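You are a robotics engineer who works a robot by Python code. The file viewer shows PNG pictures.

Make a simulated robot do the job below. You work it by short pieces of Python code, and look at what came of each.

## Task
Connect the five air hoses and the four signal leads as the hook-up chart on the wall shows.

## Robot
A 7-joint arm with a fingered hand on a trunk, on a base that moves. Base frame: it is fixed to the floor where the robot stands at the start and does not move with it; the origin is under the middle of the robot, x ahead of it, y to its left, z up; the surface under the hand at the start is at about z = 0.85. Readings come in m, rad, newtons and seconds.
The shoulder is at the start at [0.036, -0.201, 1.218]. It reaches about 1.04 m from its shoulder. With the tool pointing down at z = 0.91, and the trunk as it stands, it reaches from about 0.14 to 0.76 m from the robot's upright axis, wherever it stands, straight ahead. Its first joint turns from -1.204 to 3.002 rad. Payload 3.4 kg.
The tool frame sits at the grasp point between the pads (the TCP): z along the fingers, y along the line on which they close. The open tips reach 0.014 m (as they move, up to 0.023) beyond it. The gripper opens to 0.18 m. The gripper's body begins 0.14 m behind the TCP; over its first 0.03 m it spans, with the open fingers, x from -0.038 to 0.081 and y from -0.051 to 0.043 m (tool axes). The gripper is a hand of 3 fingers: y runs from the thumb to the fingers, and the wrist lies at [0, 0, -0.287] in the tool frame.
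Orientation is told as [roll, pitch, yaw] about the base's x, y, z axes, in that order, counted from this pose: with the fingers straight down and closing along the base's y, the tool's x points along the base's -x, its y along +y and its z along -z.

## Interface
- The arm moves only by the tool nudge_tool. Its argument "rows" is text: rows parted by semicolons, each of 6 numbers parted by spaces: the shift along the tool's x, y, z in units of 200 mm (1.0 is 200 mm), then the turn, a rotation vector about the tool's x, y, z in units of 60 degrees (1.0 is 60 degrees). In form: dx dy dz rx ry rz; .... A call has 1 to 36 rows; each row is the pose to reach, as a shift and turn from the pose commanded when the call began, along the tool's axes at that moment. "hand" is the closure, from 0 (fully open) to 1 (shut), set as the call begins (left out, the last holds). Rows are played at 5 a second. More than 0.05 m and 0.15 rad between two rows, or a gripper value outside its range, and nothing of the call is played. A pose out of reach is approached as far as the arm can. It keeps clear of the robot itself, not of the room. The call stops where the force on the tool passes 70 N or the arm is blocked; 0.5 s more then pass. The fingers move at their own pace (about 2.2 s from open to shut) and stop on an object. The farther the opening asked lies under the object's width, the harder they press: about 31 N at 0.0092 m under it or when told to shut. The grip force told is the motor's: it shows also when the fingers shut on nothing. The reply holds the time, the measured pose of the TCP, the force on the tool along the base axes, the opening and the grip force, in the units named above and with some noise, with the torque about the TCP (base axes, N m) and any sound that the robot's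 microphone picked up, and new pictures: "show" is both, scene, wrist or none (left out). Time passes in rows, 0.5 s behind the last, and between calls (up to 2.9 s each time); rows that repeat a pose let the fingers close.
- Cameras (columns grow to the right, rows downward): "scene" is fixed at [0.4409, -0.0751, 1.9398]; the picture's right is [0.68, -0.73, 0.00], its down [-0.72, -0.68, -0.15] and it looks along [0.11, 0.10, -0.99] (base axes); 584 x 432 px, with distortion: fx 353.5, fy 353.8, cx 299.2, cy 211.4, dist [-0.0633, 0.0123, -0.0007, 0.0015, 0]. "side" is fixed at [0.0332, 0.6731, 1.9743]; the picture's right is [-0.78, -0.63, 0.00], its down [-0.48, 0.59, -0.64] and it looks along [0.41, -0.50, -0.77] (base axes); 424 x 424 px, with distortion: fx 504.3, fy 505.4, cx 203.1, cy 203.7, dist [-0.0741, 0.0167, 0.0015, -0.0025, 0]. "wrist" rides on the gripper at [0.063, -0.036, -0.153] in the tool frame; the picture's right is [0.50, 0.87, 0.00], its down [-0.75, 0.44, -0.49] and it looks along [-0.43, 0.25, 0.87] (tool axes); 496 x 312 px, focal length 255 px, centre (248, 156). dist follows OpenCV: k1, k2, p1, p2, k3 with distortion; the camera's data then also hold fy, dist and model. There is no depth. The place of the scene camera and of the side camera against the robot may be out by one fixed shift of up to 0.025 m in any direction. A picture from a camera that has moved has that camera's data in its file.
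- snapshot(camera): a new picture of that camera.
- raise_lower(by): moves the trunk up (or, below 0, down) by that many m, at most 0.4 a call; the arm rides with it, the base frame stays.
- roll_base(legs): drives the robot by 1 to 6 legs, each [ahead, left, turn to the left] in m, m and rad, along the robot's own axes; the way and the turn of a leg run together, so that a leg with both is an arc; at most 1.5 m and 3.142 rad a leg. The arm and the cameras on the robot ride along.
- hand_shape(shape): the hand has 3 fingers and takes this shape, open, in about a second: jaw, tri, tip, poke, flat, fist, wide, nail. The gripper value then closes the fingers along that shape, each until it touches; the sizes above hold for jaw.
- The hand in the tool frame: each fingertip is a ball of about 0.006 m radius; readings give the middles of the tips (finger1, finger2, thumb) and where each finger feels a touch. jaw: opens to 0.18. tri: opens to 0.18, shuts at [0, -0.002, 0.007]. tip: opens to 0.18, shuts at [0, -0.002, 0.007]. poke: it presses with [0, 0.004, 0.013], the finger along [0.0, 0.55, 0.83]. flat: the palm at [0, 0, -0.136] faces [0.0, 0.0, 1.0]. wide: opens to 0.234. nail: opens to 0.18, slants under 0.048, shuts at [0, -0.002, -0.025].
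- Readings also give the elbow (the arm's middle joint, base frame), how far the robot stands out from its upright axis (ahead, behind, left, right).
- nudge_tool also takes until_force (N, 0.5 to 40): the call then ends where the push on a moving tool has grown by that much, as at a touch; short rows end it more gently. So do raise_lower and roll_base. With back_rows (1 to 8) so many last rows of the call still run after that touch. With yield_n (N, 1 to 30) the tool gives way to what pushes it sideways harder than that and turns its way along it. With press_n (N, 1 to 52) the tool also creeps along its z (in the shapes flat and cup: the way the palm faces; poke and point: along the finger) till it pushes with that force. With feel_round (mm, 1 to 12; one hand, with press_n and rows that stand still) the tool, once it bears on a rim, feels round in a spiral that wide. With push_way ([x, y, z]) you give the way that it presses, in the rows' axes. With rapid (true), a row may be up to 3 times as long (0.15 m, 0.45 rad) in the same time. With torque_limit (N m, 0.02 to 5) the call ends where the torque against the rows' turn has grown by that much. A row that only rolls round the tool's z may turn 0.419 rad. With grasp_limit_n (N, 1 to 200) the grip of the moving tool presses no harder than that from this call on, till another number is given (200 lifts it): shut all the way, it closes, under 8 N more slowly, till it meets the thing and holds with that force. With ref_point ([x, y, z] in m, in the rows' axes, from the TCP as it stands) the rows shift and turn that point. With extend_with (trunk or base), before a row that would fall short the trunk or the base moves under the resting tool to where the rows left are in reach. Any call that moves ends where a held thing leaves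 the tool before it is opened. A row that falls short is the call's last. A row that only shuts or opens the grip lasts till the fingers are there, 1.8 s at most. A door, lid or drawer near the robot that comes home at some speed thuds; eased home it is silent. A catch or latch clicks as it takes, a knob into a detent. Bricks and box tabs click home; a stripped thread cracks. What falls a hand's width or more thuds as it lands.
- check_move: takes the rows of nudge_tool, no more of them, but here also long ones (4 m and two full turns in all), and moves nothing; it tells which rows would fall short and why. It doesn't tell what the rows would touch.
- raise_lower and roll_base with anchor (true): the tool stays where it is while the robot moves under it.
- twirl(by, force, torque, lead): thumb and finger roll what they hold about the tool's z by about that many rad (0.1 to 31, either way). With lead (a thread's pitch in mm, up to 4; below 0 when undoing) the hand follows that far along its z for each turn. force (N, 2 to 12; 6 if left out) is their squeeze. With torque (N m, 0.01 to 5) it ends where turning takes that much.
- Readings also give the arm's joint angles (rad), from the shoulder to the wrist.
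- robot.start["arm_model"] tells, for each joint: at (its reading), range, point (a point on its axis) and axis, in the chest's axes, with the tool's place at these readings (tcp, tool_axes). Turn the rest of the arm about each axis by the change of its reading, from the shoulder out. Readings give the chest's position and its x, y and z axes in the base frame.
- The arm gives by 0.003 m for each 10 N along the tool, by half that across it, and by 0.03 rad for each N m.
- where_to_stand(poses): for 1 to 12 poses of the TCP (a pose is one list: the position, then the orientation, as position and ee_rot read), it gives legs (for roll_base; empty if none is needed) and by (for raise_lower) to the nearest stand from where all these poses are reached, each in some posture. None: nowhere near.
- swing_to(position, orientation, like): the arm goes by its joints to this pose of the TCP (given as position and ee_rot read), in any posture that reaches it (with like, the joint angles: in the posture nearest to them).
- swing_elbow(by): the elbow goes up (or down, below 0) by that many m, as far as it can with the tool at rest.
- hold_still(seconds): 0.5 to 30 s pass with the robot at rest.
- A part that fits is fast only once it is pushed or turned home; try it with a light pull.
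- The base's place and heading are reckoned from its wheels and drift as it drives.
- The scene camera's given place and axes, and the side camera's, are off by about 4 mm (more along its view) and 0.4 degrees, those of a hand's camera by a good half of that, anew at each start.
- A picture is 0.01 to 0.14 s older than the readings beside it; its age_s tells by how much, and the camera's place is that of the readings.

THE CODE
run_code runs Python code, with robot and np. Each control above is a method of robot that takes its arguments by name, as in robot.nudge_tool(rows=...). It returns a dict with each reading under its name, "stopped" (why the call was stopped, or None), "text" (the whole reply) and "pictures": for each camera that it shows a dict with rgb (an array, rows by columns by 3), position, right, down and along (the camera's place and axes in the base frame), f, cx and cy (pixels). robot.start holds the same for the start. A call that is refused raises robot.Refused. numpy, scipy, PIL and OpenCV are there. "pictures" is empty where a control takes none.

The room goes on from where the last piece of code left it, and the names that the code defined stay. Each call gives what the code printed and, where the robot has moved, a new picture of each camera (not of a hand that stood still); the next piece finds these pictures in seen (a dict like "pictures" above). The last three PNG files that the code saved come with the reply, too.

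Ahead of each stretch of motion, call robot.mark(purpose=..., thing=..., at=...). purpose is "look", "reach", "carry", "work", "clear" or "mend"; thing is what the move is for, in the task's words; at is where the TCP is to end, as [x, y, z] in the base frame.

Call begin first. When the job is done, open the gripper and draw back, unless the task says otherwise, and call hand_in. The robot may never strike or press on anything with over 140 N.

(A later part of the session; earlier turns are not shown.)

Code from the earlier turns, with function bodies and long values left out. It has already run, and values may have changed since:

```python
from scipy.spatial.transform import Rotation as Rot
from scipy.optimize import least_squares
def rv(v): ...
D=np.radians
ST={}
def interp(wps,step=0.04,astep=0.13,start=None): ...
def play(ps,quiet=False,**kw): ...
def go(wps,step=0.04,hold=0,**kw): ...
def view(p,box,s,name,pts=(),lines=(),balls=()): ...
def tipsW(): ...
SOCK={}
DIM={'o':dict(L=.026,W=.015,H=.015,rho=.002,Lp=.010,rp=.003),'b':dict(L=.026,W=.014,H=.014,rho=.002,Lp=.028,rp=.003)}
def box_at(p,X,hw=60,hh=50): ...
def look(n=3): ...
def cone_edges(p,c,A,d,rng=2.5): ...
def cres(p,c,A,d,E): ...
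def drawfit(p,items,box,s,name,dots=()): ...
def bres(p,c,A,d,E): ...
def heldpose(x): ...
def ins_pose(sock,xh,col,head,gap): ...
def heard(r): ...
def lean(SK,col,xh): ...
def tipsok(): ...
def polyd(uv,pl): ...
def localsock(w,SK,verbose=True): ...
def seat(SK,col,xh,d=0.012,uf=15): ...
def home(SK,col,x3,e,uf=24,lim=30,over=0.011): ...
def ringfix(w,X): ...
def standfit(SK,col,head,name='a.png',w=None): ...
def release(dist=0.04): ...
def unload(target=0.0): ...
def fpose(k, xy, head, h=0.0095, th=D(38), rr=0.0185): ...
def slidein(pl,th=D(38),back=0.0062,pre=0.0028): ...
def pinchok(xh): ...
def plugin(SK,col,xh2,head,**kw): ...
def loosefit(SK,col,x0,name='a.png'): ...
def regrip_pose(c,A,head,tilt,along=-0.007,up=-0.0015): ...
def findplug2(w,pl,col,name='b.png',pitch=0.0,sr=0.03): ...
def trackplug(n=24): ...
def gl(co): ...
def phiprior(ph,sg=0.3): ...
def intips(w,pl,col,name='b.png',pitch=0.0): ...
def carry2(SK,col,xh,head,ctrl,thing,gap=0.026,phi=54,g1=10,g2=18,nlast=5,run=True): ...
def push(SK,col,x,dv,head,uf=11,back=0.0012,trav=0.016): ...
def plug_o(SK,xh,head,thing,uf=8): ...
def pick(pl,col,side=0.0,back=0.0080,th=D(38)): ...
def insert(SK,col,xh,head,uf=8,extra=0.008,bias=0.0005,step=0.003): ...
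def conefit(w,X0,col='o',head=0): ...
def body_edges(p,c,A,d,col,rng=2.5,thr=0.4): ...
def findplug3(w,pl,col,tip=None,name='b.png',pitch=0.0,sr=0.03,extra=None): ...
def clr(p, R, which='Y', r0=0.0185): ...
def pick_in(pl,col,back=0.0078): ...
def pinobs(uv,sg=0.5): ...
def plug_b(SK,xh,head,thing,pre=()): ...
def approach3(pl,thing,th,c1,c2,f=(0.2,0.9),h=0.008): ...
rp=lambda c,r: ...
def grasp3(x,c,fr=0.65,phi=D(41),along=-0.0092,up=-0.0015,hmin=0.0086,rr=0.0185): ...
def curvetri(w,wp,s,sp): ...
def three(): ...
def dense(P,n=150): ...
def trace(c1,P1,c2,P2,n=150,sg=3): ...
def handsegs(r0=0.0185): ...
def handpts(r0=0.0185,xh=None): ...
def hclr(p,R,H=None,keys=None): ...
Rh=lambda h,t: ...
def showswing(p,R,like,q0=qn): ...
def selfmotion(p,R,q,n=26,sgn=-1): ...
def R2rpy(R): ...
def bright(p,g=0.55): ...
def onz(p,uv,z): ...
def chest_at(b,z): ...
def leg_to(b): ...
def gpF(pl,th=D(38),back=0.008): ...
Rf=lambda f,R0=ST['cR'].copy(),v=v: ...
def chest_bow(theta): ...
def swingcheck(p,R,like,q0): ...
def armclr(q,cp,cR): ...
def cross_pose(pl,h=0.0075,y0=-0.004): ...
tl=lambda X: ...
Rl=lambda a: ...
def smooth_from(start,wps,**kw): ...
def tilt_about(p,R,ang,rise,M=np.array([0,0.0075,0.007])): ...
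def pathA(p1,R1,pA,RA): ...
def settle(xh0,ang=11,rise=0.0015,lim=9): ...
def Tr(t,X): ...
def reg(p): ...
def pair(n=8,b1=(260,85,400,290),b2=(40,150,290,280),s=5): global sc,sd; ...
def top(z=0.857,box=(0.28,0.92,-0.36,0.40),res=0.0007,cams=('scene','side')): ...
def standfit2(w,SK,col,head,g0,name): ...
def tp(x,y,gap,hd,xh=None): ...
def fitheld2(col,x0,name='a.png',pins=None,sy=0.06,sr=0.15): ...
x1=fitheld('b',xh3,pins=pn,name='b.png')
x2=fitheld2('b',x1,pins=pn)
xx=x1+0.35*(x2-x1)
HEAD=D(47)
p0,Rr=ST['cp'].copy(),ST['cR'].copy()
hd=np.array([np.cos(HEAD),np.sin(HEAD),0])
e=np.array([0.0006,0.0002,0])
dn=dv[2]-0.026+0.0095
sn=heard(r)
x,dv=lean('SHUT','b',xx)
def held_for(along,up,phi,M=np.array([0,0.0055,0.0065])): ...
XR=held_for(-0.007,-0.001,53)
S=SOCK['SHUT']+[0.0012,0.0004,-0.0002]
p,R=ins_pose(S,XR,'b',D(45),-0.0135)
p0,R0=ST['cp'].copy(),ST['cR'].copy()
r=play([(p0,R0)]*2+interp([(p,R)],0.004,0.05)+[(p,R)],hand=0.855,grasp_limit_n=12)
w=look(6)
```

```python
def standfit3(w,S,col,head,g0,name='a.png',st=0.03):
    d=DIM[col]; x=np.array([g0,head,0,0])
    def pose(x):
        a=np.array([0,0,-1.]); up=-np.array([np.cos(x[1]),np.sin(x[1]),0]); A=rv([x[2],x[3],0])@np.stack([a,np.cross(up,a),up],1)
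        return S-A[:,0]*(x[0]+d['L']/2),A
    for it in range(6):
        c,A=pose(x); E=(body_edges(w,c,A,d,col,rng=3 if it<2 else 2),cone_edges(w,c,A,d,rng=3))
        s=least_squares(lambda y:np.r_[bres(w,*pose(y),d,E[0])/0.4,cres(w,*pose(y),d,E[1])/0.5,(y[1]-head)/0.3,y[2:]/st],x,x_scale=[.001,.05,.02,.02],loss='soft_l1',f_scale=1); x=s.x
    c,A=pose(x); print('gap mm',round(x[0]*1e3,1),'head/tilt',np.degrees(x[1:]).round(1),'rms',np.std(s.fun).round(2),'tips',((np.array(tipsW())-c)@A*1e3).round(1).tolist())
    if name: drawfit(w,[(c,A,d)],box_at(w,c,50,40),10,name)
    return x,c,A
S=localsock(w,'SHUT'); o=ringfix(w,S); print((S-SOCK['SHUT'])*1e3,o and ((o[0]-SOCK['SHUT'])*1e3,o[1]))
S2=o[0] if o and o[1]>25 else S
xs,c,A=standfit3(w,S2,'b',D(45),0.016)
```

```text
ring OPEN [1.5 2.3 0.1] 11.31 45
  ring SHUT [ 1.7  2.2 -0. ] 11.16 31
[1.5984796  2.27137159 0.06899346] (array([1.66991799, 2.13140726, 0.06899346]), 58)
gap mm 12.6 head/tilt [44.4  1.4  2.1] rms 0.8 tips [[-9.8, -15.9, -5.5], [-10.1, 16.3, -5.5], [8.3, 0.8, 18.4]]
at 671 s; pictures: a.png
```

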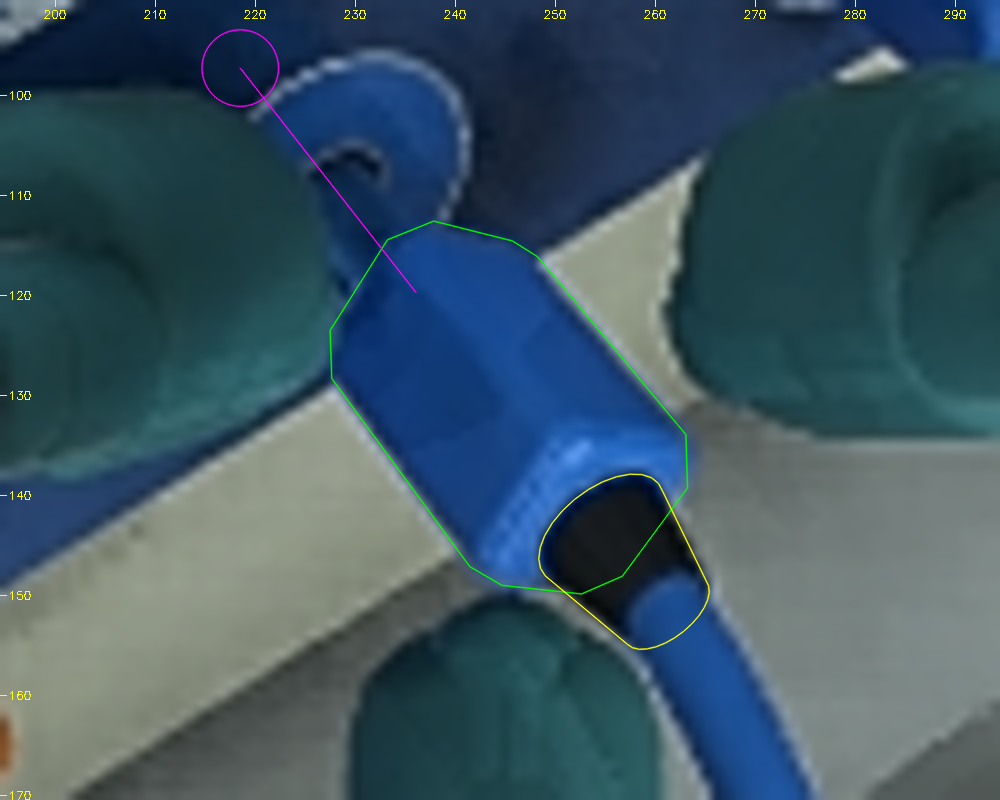

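```python
p0,R0=ST['cp'].copy(),ST['cR'].copy()
robot.mark(purpose='work',thing='air hose 3: push plug home in GRIPPER SHUT',at=(p0-[0,0,0.015]).tolist())
r=play([(p0,R0)]*3,hand=1.0,grasp_limit_n=15); w=look(4)
xs,c,A=standfit3(w,S2,'b',D(45),0.014,st=0.02)
```

```text
t 672.5 stop None p [0.7911, 0.2173, 0.9238] rpy [0.642, 0.004, -0.783] F [-1.7, -0.8, -0.2] T [-0.03, 0.0, 0.0] w 0.0125 gf 10.4
   tips [[0.0141, 0.0069, 0.0072], [-0.0086, 0.0043, 0.0066], [-0.0008, -0.0099, 0.0055]] q [1.086, 0.705, -1.484, 1.548, 0.899, -0.744, 0.499]
   > mean force: [-0.96, -0.15, 0.0]
   > touch: [[0.0101, 0.0075, 0.0076], [-0.0044, 0.0043, 0.0062], [0.0, -0.0081, 0.0069]]
   > joints allow a turn about the tool's z of: [3.84, -4.538]
   > stops so far: 1, the hardest at 72 N
gap mm 13.8 head/tilt [50.6  2.   0.6] rms 0.83 tips [[-7.0, -10.8, -3.9], [-6.7, 11.5, 0.7], [1.0, 2.9, 12.1]]
at 672 s; pictures: scene, wrist, side, a.png
```

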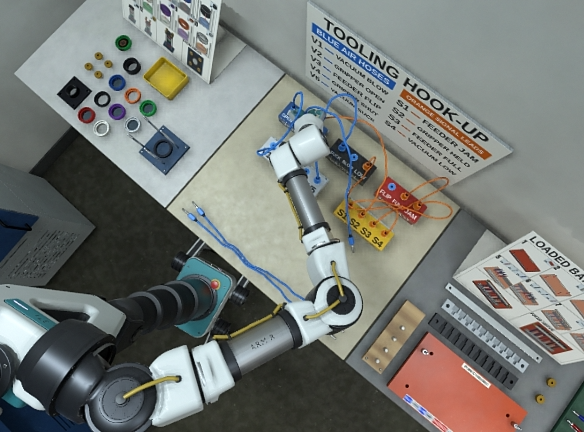

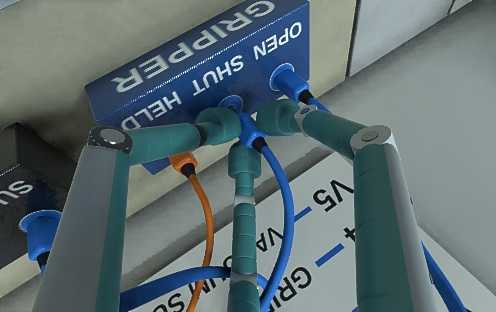

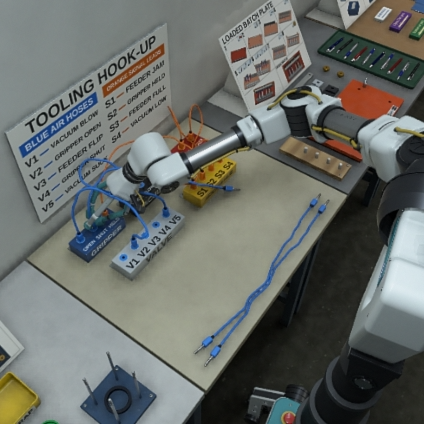

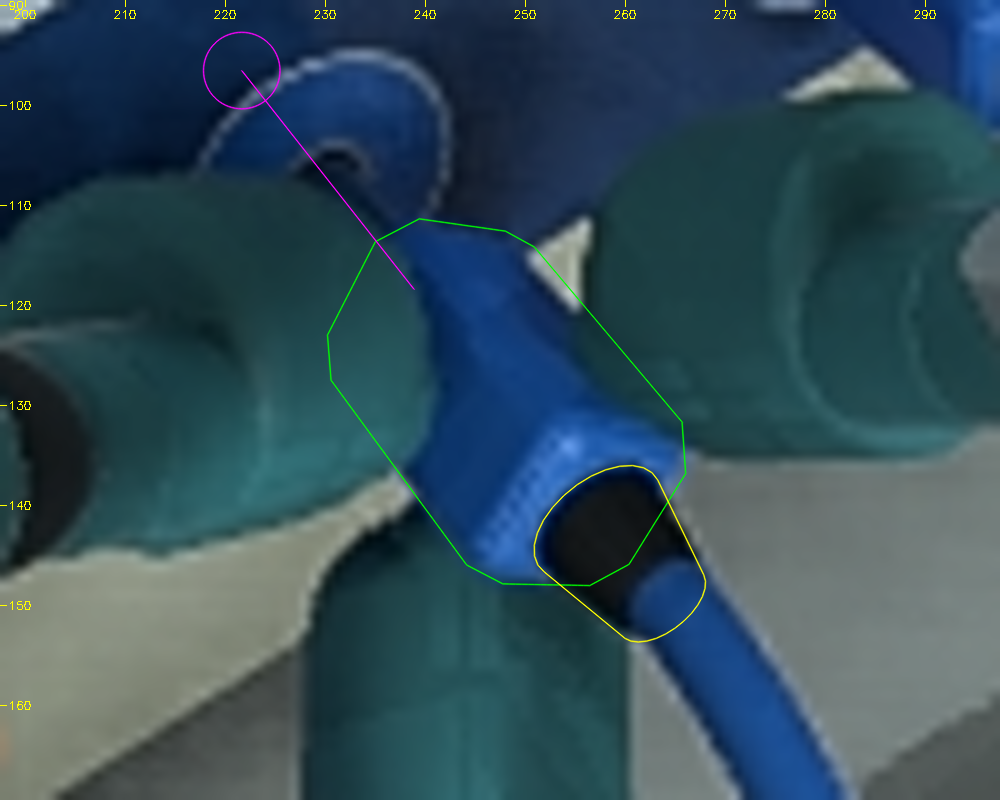

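```python
p0,Rr=ST['cp'].copy(),ST['cR'].copy(); e=Rr[:,0]*0.0012-np.array([np.cos(D(45)),np.sin(D(45)),0])*0.0004
r=go([(p0+e*0.6-[0,0,0.006],Rr,0.003),(p0+e-[0,0,0.0225],Rr,0.0035)],until_force=16,grasp_limit_n=17); print(heard(r))
w=look(4); xs,c,A=standfit3(w,S2,'b',D(48),0.002,st=0.02)
```

```text
t 674.6 stop stopped in row 8: the force on the tool changed by as much as was asked; the commanded pose now lies on the row's line, as far along as the tool got p [0.788, 0.215, 0.9149] rpy [0.64, 0.002, -0.784] F [-5.0, -6.0, 1.4] T [-0.01, 0.04, 0.01] w 0.0126 gf 17.0
   tips [[0.0133, 0.005, 0.0068], [-0.0078, 0.0006, 0.0056], [-0.0001, -0.0032, 0.0024]] q [1.068, 0.7, -1.48, 1.536, 0.89, -0.738, 0.496]
   > touch: [[0.0101, 0.0045, 0.0057], [-0.0034, 0.0015, 0.0065], [0.0006, -0.0016, 0.0066]]
   > joints allow a turn about the tool's z of: [3.84, -4.538]
   > stops so far: 1, the hardest at 72 N
   > stopped in row 8: the force on the tool changed by as much as was asked; the commanded pose now lies on the row's line, as far along as the tool got
[]
gap mm 12.0 head/tilt [48.5 -0.9  0.6] rms 0.41 tips [[0.7, -11.0, 2.4], [2.5, 9.8, 7.9], [2.3, 1.8, 12.4]]
at 675 s; pictures: scene, wrist, side, a.png
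```

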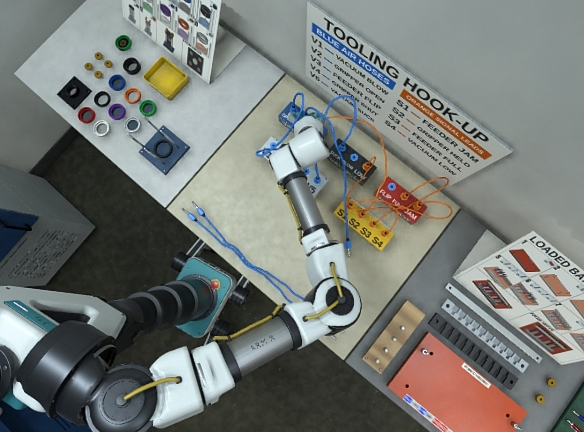

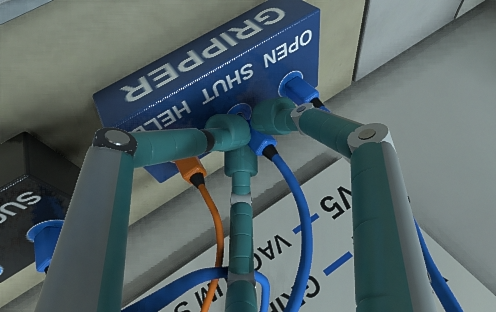

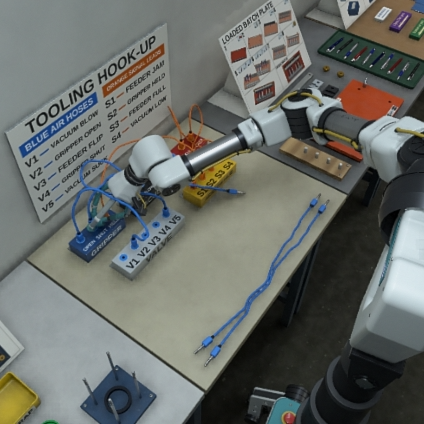

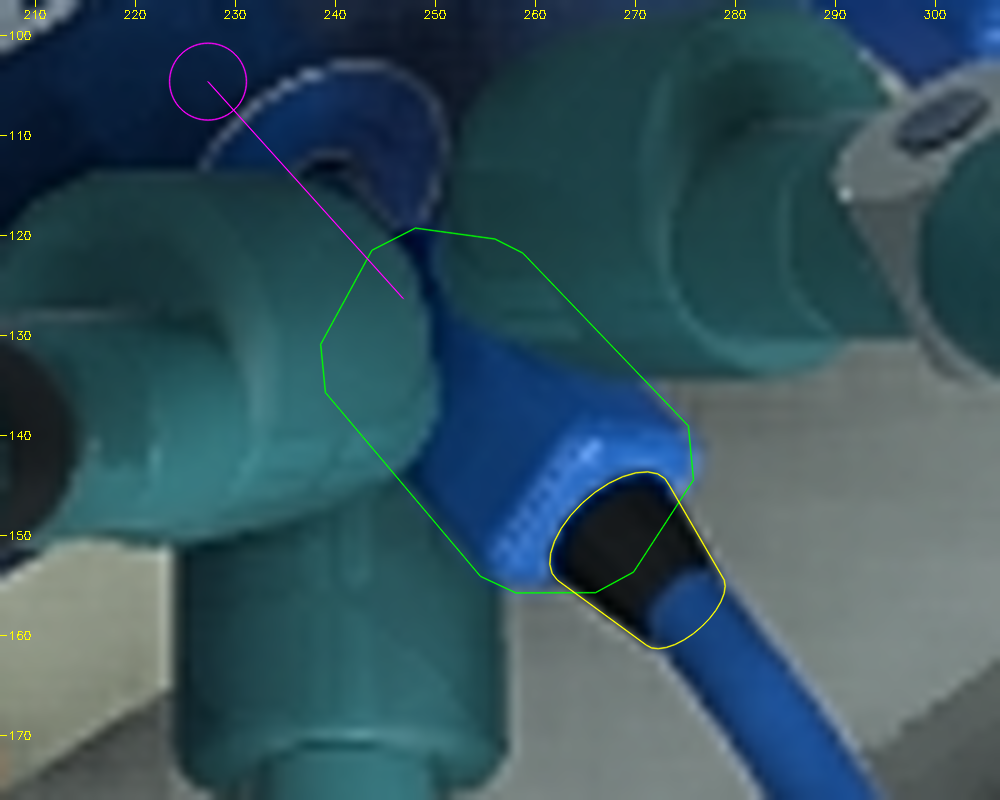

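```python
XS=held_for(-0.0235,0.001,53,M=np.array([0,0.0043,0.007]))
p,R=ins_pose(S2,XS,'b',D(46),-0.018); print(((p-ST['p'])*1e3).round(1))
robot.mark(purpose='mend',thing='air hose 3: set fingertips on the shoulders of the plug in GRIPPER SHUT',at=p.tolist())
p0,R0=ST['cp'].copy(),ST['cR'].copy()
r=play([(p0,R0)]+interp([(p0+(p-p0)*[0.8,0.8,0.25],R),(p,R)],0.006,0.05),hand=0.875,grasp_limit_n=10,quiet=True)
r=play([(p,R)]*2,hand=0.968)
w=look(6); xs,c,A=standfit3(w,S2,'b',D(48),0.012,st=0.02)
```

```text
[-0.2  3.  24.7]
t 679.5 stop None p [0.7909, 0.221, 0.9404] rpy [0.646, 0.004, -0.773] F [-2.1, -0.9, 0.3] T [0.06, 0.03, -0.03] w 0.0141 gf 5.3
   tips [[0.0077, 0.0048, 0.0056], [-0.0071, 0.0053, 0.0057], [0.0005, -0.013, 0.007]] q [1.096, 0.712, -1.463, 1.573, 0.913, -0.771, 0.489]
   > mean force: [-1.24, -0.54, -0.38]
   > touch: [[0.0039, 0.0017, 0.0068], [-0.0027, 0.0019, 0.0061], [-0.0004, -0.0098, 0.0092]]
   > joints allow a turn about the tool's z of: [3.84, -4.363]
   > stops so far: 1, the hardest at 72 N
gap mm 11.2 head/tilt [35.7  0.2  0.9] rms 0.9 tips [[-25.5, -8.4, 0.6], [-25.9, 6.1, -2.3], [-13.7, 1.1, 12.5]]
at 680 s; pictures: scene, wrist, side, a.png
```

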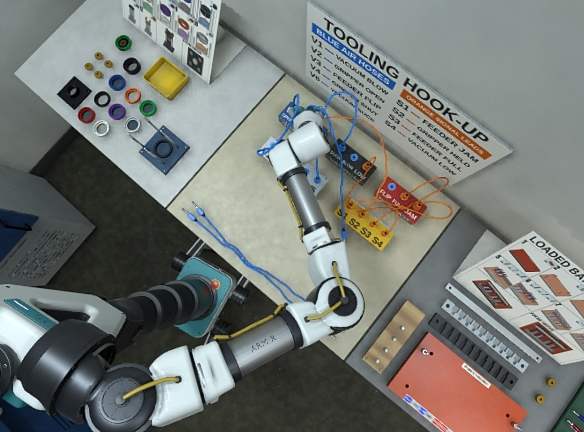

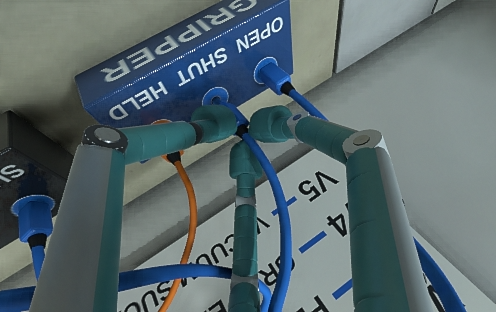

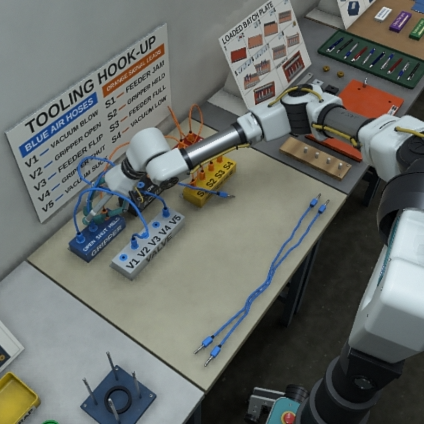

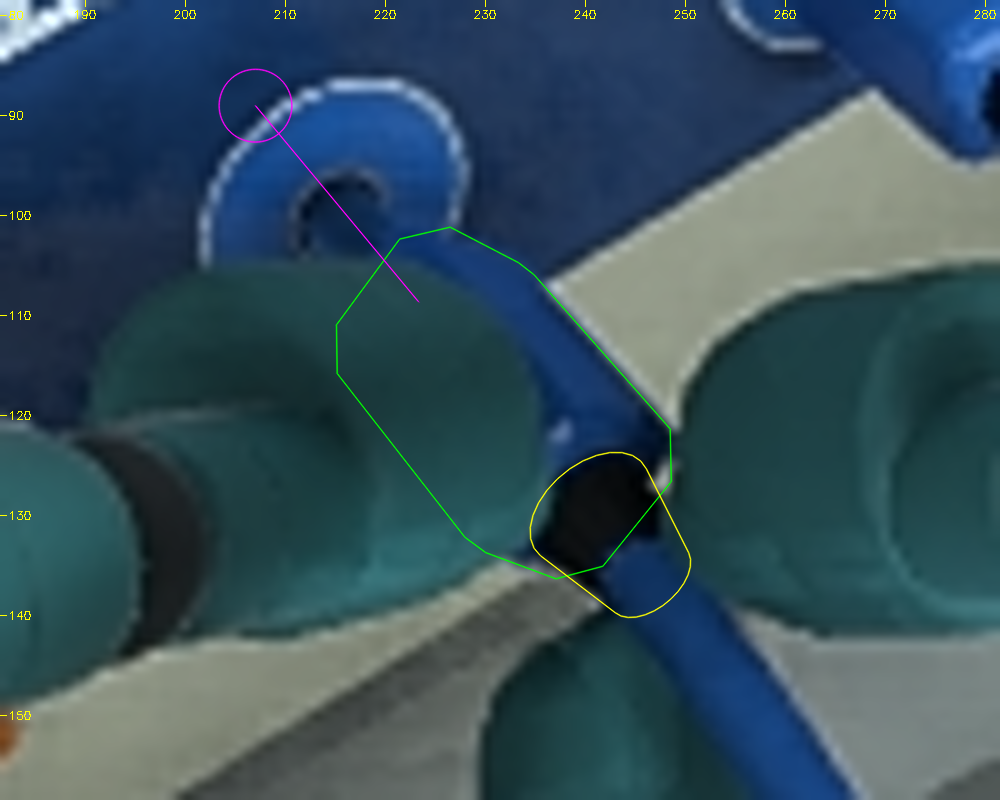

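```python
p0,Rr=ST['cp'].copy(),ST['cR'].copy(); hd=np.array([np.cos(D(46)),np.sin(D(46)),0]); e=-hd*0.0012
robot.mark(purpose='work',thing='air hose 3: press plug home in GRIPPER SHUT',at=(p0-[0,0,0.017]).tolist())
r=go([(p0+e-[0,0,0.004],Rr,0.004),(p0+e-[0,0,0.024],Rr,0.0035)],until_force=24); print(heard(r))
w=look(6); xs,c,A=standfit3(w,S2,'b',D(44),0.002,st=0.01)
```

```text
t 681.7 stop None p [0.79, 0.2194, 0.9249] rpy [0.654, 0.0, -0.775] F [-5.2, -5.0, 12.9] T [-0.04, 0.0, 0.03] w 0.0129 gf 10.2
   tips [[0.007, 0.0071, 0.0059], [-0.0067, 0.007, 0.0062], [0.0002, -0.0091, 0.0063]] q [1.068, 0.7, -1.463, 1.543, 0.895, -0.74, 0.482]
   > touch: [[0.0036, 0.0062, 0.006], [-0.0031, 0.0066, 0.0058], [-0.0001, -0.0076, 0.0093]]
   > joints allow a turn about the tool's z of: [3.84, -4.538]
   > stops so far: 1, the hardest at 72 N
[]
gap mm 0.7 head/tilt [36.8  1.   0.6] rms 1.7 tips [[-22.2, -7.8, -0.3], [-22.1, 5.7, -2.6], [-12.2, 1.0, 11.1]]
at 682 s; pictures: scene, wrist, side, a.png
```

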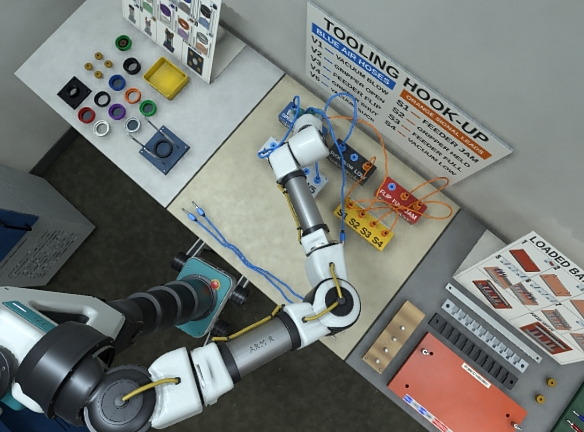

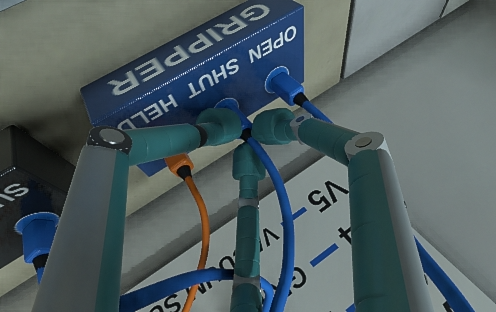

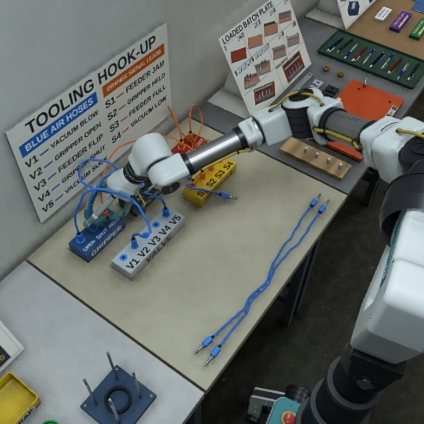

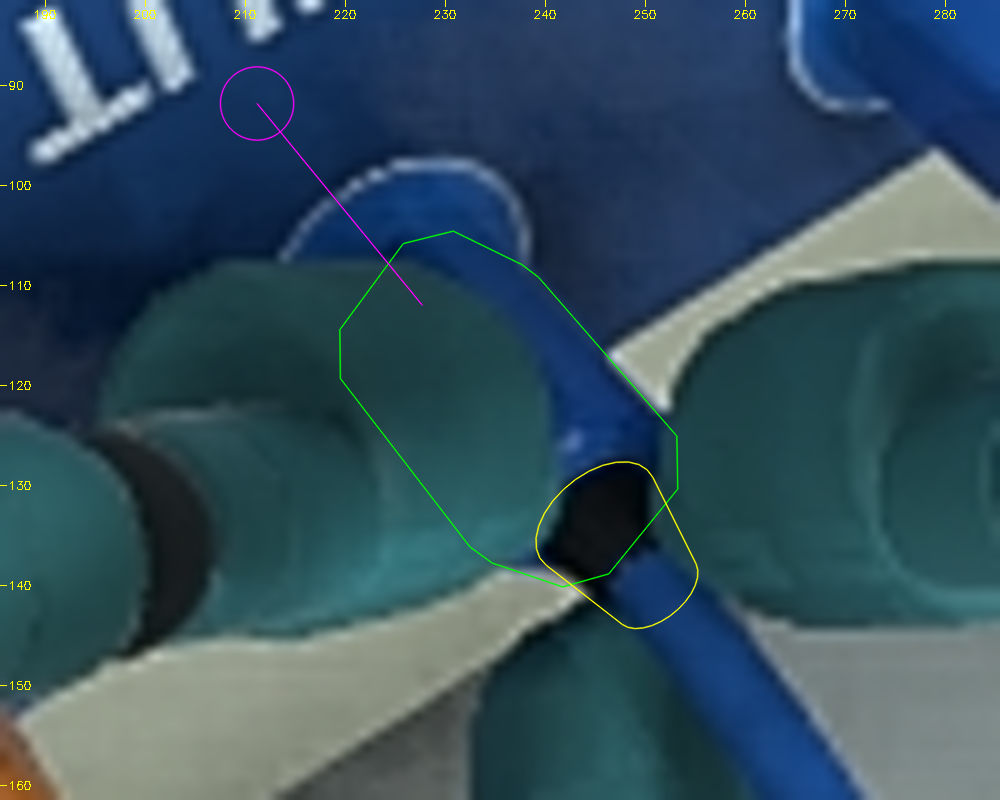

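```python
p0,Rr=ST['cp'].copy(),ST['cR'].copy()
r=go([(p0-hd*0.0015-[0,0,0.002],Rr,0.003),(p0-hd*0.002-[0,0,0.0065],Rr,0.0025)],until_force=12); print(heard(r))
w=look(6); xs,c,A=standfit3(w,S2,'b',D(44),0.000,st=0.01)
```

```text
t 682.7 stop None p [0.7893, 0.2194, 0.9232] rpy [0.659, 0.002, -0.773] F [-4.2, -2.6, 17.1] T [-0.01, 0.02, -0.04] w 0.0128 gf 9.6
   tips [[0.007, 0.0071, 0.0059], [-0.0068, 0.0084, 0.0061], [0.0, -0.0083, 0.0047]] q [1.061, 0.702, -1.461, 1.541, 0.887, -0.731, 0.482]
   > touch: [[0.0039, 0.0066, 0.0064], [-0.0032, 0.0059, 0.0059], [0.0007, -0.0064, 0.0085]]
   > joints allow a turn about the tool's z of: [3.84, -4.538]
   > stops so far: 1, the hardest at 72 N
[]
gap mm 0.3 head/tilt [93.2  0.3  0.3] rms 1.75 tips [[-19.9, -3.0, -6.4], [-20.7, 7.2, 3.0], [-11.5, -7.7, 7.5]]
at 683 s; pictures: scene, wrist, side, a.png
```

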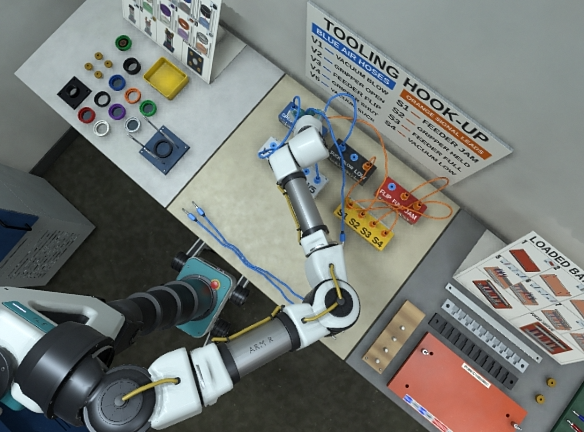

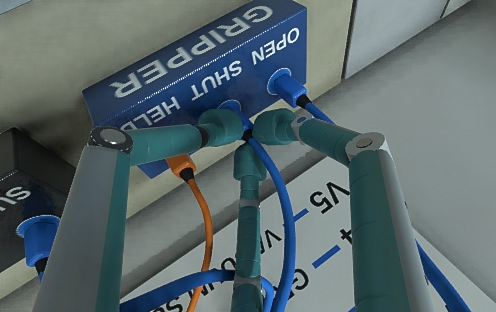

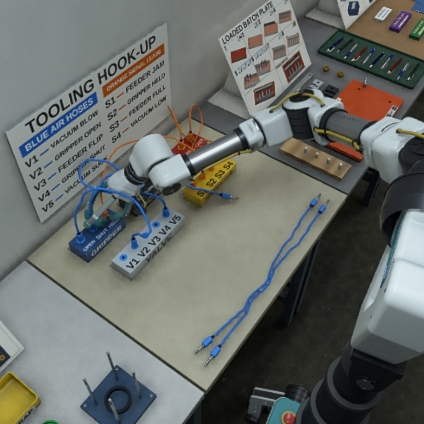

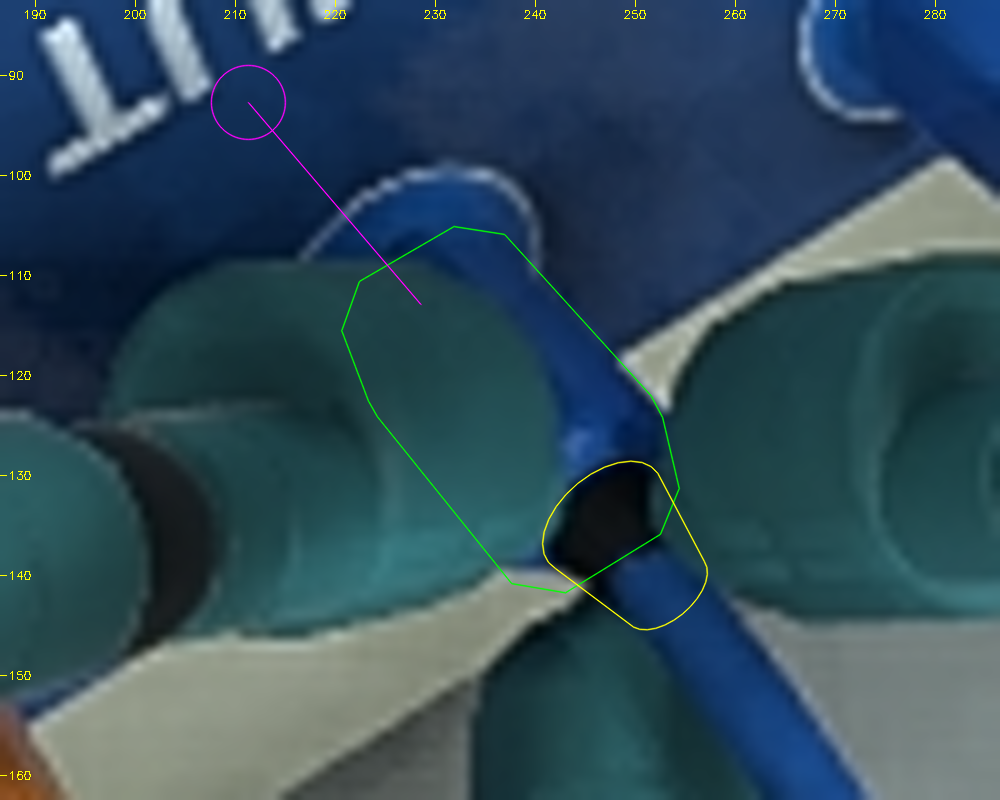

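```python
print(r['text'])
w=look(10); o=ringfix(w,S2); print(o and ((o[0]-S2)*1e3,o[1])); o2=ringfix(w,SOCK['OPEN']+S2-SOCK['SHUT']); print(o2 and ((o2[0]-SOCK['OPEN']-S2+SOCK['SHUT'])*1e3,o2[1]))
q=dict(w); q['rgb']=np.clip(w['rgb'].astype(float)*2.2,0,255).astype(np.uint8)
S3=o[0]
def stand(S,gap,head):
    a=np.array([0,0,-1.]); up=-np.array([np.cos(head),np.sin(head),0]); A=np.stack([a,np.cross(up,a),up],1); return S-a*(gap+0.013),A
drawfit(q,[stand(S3,0.0,D(46))+(DIM['b'],)],(205,90,275,160),14,'a.png'); drawfit(q,[stand(S3,0.003,D(46))+(DIM['b'],)],(205,90,275,160),14,'b.png')
```

```text
time: 682.7
position: [0.7893, 0.2194, 0.9232]
ee_rot: [0.659, 0.002, -0.773]
force: [-4.2, -2.6, 17.1]
torque: [-0.01, 0.02, -0.04]
width: 0.0128
gripper_force: 9.6
shape: jaw
fingertips: [[0.007, 0.0071, 0.0059], [-0.0068, 0.0084, 0.0061], [0.0, -0.0083, 0.0047]]
touch: [[0.0039, 0.0066, 0.0064], [-0.0032, 0.0059, 0.0059], [0.0007, -0.0064, 0.0085]]
joint angles: [1.061, 0.702, -1.461, 1.541, 0.887, -0.731, 0.482]
elbow: [0.431, -0.1749, 1.2254]
joints allow a turn about the tool's z of: [3.84, -4.538]
trunk travel left (down, up): [-0.482, 0.06]
robot x, y, heading: [0.0338, 0.1641, 0.254]
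stands out: [0.774, 0.274, 0.26, 0.507]
chest position: [0.0368, 0.1557, 1.3778]
chest axes: [[0.9671, 0.2544, -0.0015], [-0.2544, 0.9671, 0.0043], [0.0025, -0.0038, 1.0]]
stops so far: 1, the hardest at 72 N
(array([-0.49758719, -0.76001204,  0.        ]), 51)
(array([-0.58005329, -0.87200492,  0.        ]), 82)
at 683 s; pictures: a.png, b.png
```

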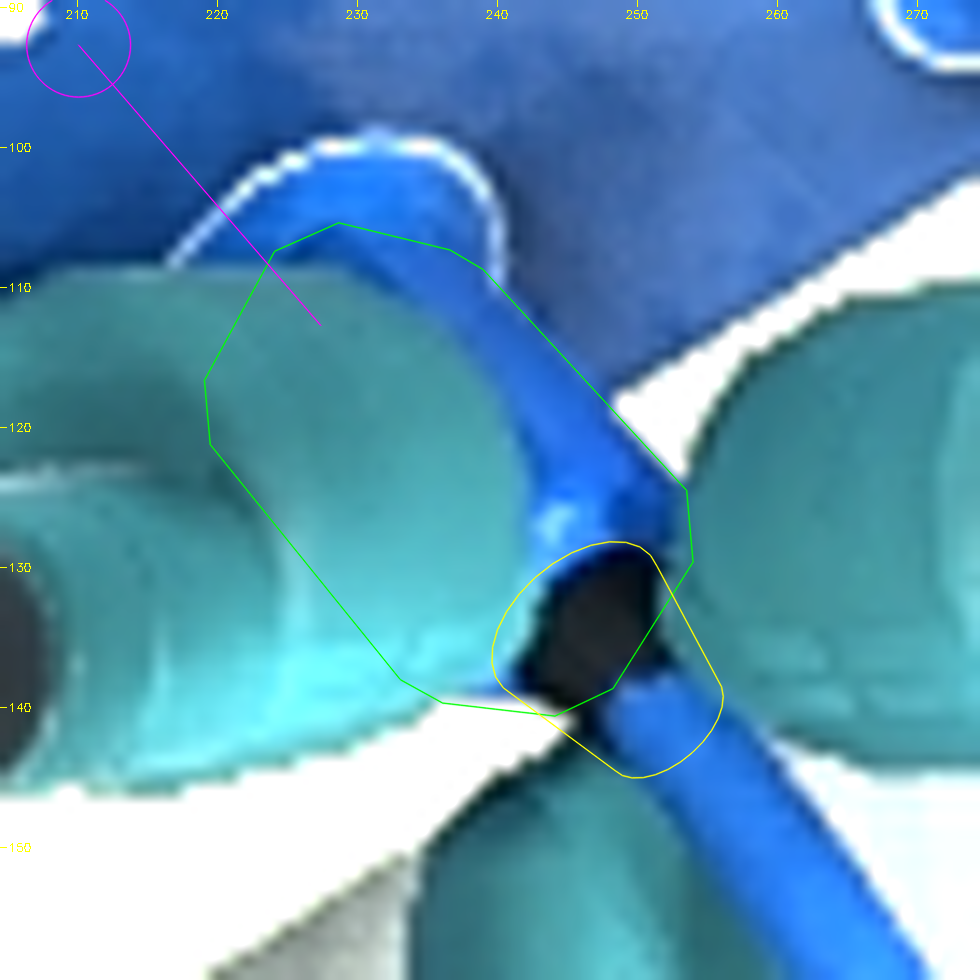

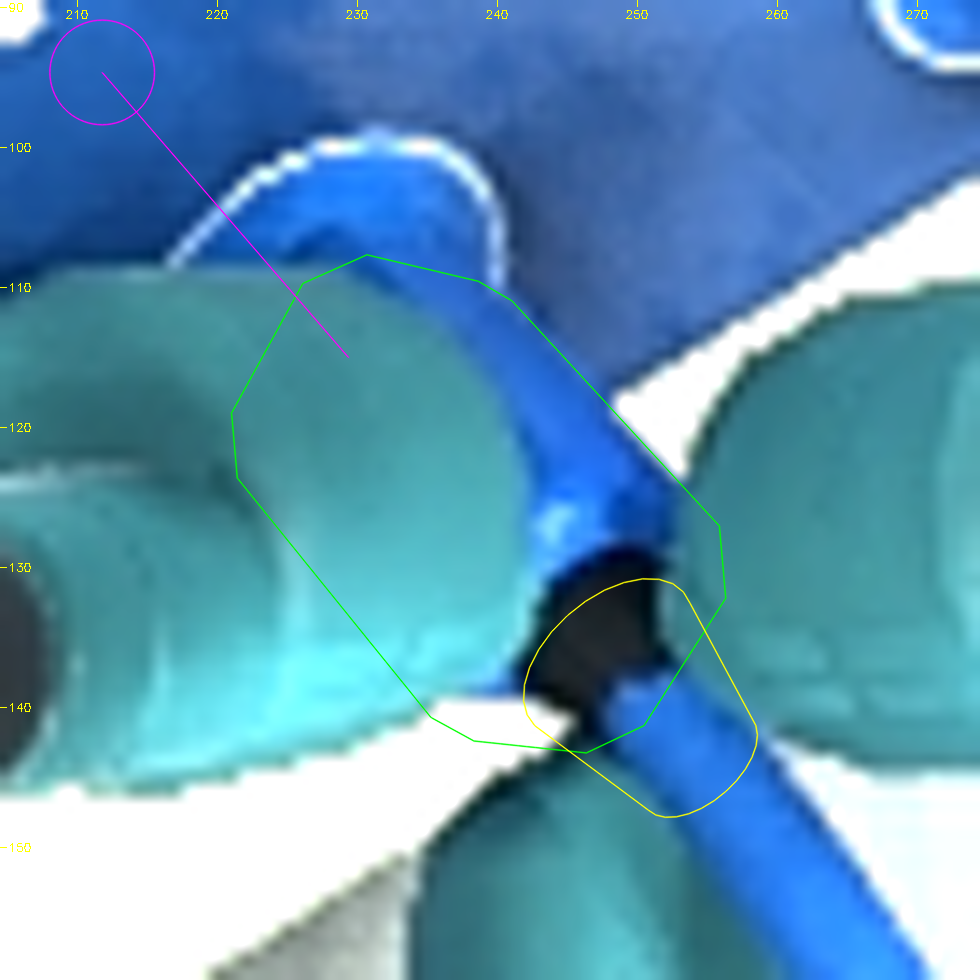

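```python
p0,Rr=ST['cp'].copy(),ST['cR'].copy(); b=np.array([-0.8,-0.6,0])
r=go([(p0+b*0.002-[0,0,0.0015],Rr,0.003),(p0+b*0.0035-[0,0,0.008],Rr,0.0025)],until_force=11); print(heard(r))
w=look(8); o=ringfix(w,S3); S3=o[0]
q=dict(w); q['rgb']=np.clip(w['rgb'].astype(float)*2.2,0,255).astype(np.uint8); drawfit(q,[stand(S3,0.0,D(46))+(DIM['b'],)],(205,90,275,160),14,'a.png')
```

```text
t 684.2 stop None p [0.7853, 0.2174, 0.9199] rpy [0.668, 0.0, -0.773] F [-2.0, -4.0, 21.3] T [0.04, -0.09, -0.02] w 0.0128 gf 9.8
   tips [[0.0079, 0.0104, 0.0075], [-0.0084, 0.0104, 0.0066], [0.0002, -0.0048, 0.0046]] q [1.044, 0.707, -1.457, 1.543, 0.866, -0.716, 0.49]
   > touch: [[0.0057, 0.0094, 0.0083], [-0.0056, 0.0081, 0.0086], [-0.0005, -0.0027, 0.0083]]
   > joints allow a turn about the tool's z of: [3.84, -4.712]
   > stops so far: 1, the hardest at 72 N
[]
at 684 s; pictures: scene, wrist, side, a.png
```

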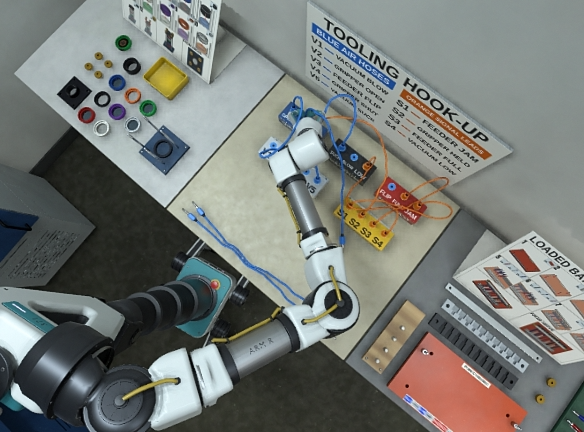

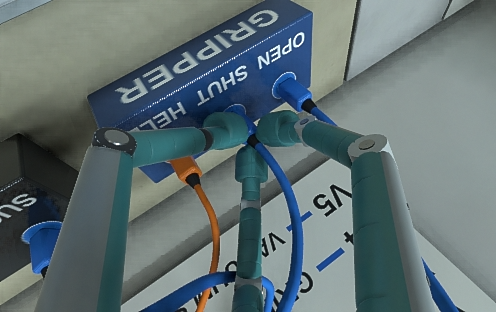

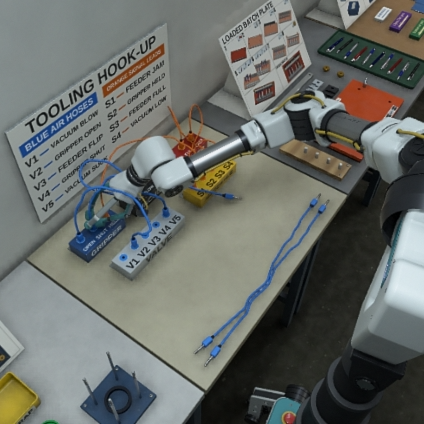

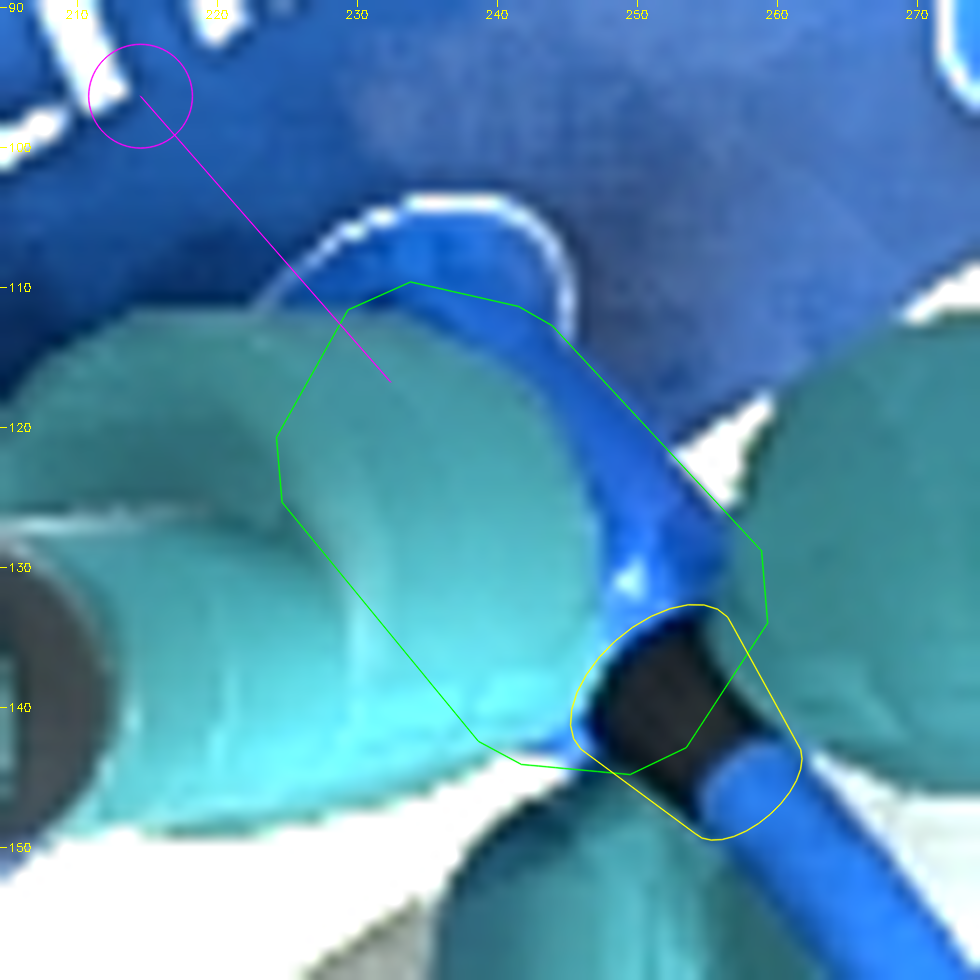

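```python
p0,Rr=ST['cp'].copy(),ST['cR'].copy()
robot.mark(purpose='clear',thing='air hose 3 in GRIPPER SHUT',at=(p0+[0,0,0.004]).tolist())
r=play([(p0+[0.003,0.002,0.008],Rr),(p0+[0.005,0.003,0.016],Rr),(p0+[0.005,0.003,0.017],Rr)],hand=0.85); print(heard(r))
w=look(10); o=ringfix(w,S3); S3=o[0]; print(o)
xs,c,A=standfit3(w,S3,'b',D(44),0.000,st=0.01)
o2=ringfix(w,SOCK['OPEN']+S3-SOCK['SHUT']); standfit3(w,o2[0],'b',D(0),0.000,st=0.01,name='b.png');
```

```text
t 685.5 stop None p [0.7912, 0.2198, 0.9185] rpy [0.65, 0.003, -0.775] F [-1.0, 0.7, -0.5] T [0.02, -0.05, -0.03] w 0.0283 gf 0.1
   tips [[0.0175, 0.0101, 0.0067], [-0.0199, 0.011, 0.0078], [0.0003, -0.0195, 0.0071]] q [1.059, 0.698, -1.457, 1.539, 0.89, -0.74, 0.478]
   > joints allow a turn about the tool's z of: [3.84, -4.538]
   > stops so far: 1, the hardest at 72 N
[]
(array([0.79400623, 0.2246016 , 0.88961938]), 46)
gap mm -0.0 head/tilt [45.  -0.7  1.5] rms 0.52 tips [[-19.4, -17.5, -5.4], [-19.3, 19.8, -7.1], [-0.6, 0.0, 17.3]]
gap mm 0.6 head/tilt [ 6.6 -0.   0. ] rms 0.94 tips [[-18.8, 30.9, 8.0], [-18.3, 59.1, -16.6], [-0.5, 58.9, 15.4]]
at 685 s; pictures: scene, wrist, side, a.png, b.png
```

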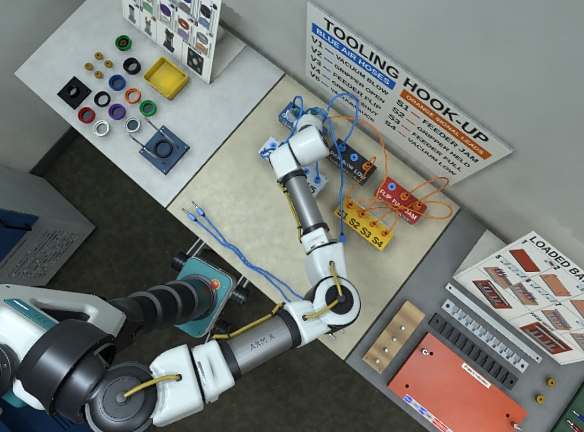

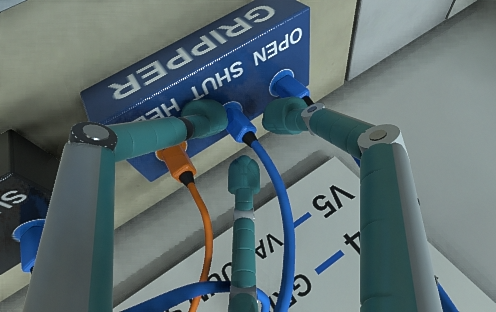

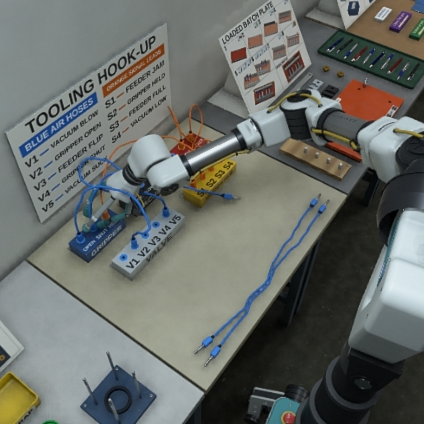

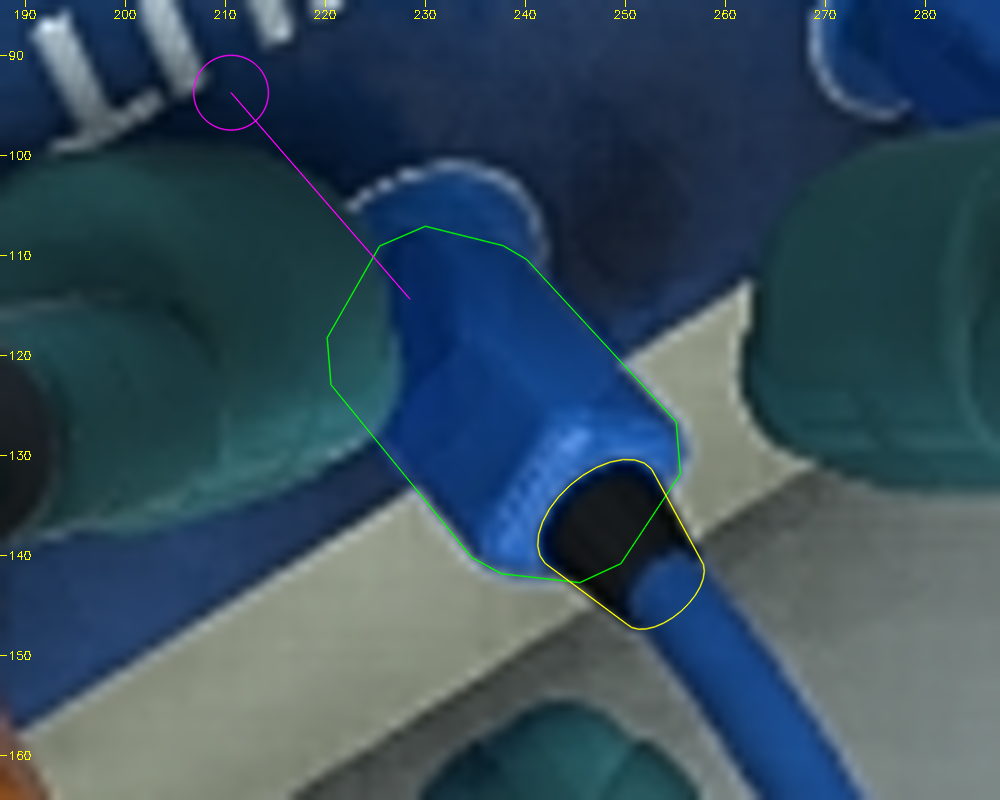

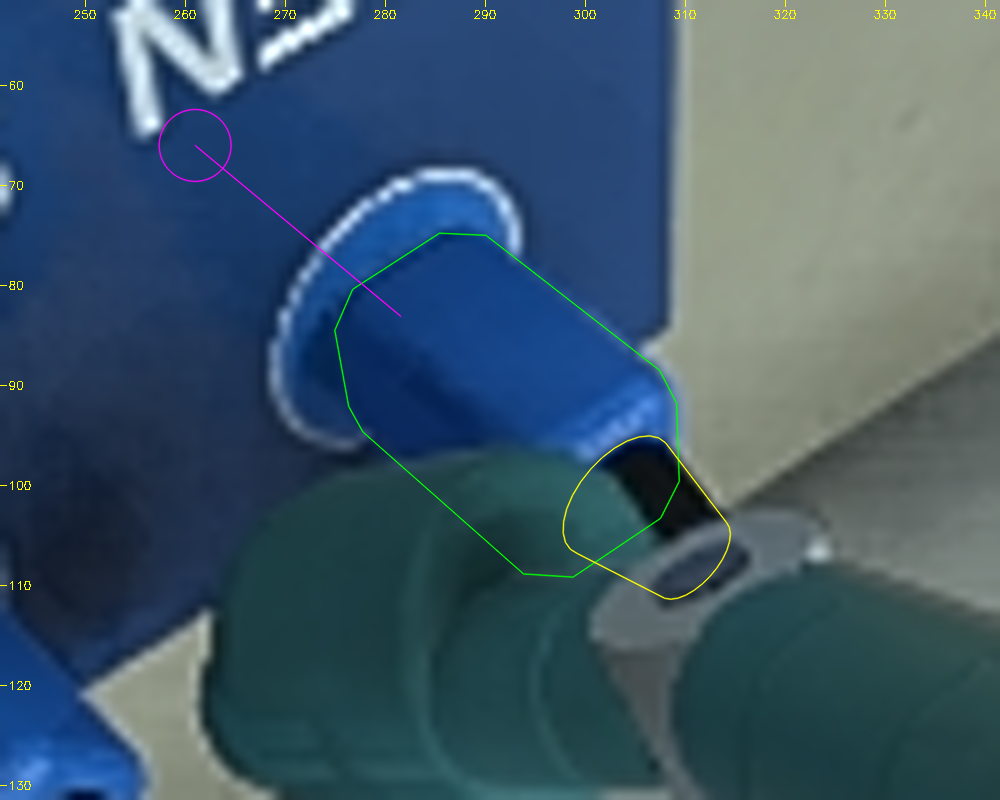

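```python
p0,Rr=ST['cp'].copy(),ST['cR'].copy(); t1=p0-[0,0,0.007]-A[:,1]*0.0
robot.mark(purpose='work',thing='air hose 3: light pull on the plug in GRIPPER SHUT',at=t1.tolist())
r=play([(p0-[0,0,0.003],Rr),(t1,Rr)],hand=0.885,quiet=True)
r=play([(t1,Rr)]*2,hand=1.0,grasp_limit_n=14)
r=go([(t1+[0,0,0.009],Rr,0.002)],until_force=8.5); print(heard(r))
w=look(8); o=ringfix(w,S3); print(o); xs,c,A=standfit3(w,o[0],'b',D(45),0.000,st=0.01)
```

```text
t 687.3 stop None p [0.7888, 0.2195, 0.9134] rpy [0.647, 0.004, -0.775] F [-2.7, -1.7, 1.9] T [-0.03, 0.04, -0.01] w 0.0162 gf 14.0
   tips [[0.0106, 0.0055, 0.0074], [-0.0108, 0.0051, 0.0057], [0.0, -0.01, 0.005]] q [1.051, 0.693, -1.459, 1.529, 0.887, -0.733, 0.476]
   > mean force: [-2.12, -0.76, 2.08]
   > touch: [[0.0075, 0.005, 0.0076], [-0.0067, 0.0052, 0.0058], [0.0007, -0.007, 0.008]]
   > joints allow a turn about the tool's z of: [3.84, -4.538]
   > stops so far: 1, the hardest at 72 N
t 689.2 stop stopped in row 5: the force on the tool changed by as much as was asked; the commanded pose now lies on the row's line, as far along as the tool got p [0.7906, 0.2189, 0.915] rpy [0.636, 0.006, -0.774] F [-3.1, -2.2, -3.2] T [-0.06, 0.06, -0.01] w 0.0153 gf 14.1
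   tips [[0.0108, 0.003, 0.0072], [-0.0111, 0.0031, 0.0062], [0.0, -0.01, 0.005]] q [1.061, 0.695, -1.457, 1.534, 0.901, -0.749, 0.473]
   > touch: [[0.0076, 0.003, 0.0065], [-0.0071, 0.0035, 0.0063], [-0.0002, -0.0085, 0.0089]]
   > joints allow a turn about the tool's z of: [3.84, -4.538]
   > stops so far: 1, the hardest at 72 N
   > stopped in row 5: the force on the tool changed by as much as was asked; the commanded pose now lies on the row's line, as far along as the tool got
[]
(array([0.79429079, 0.22322157, 0.88961938]), 35)
gap mm 1.0 head/tilt [58.1  0.4  0.2] rms 0.39 tips [[-8.8, -10.4, -3.2], [-9.7, 10.8, 2.1], [-2.9, -2.4, 10.6]]
at 689 s; pictures: scene, wrist, side, a.png
```

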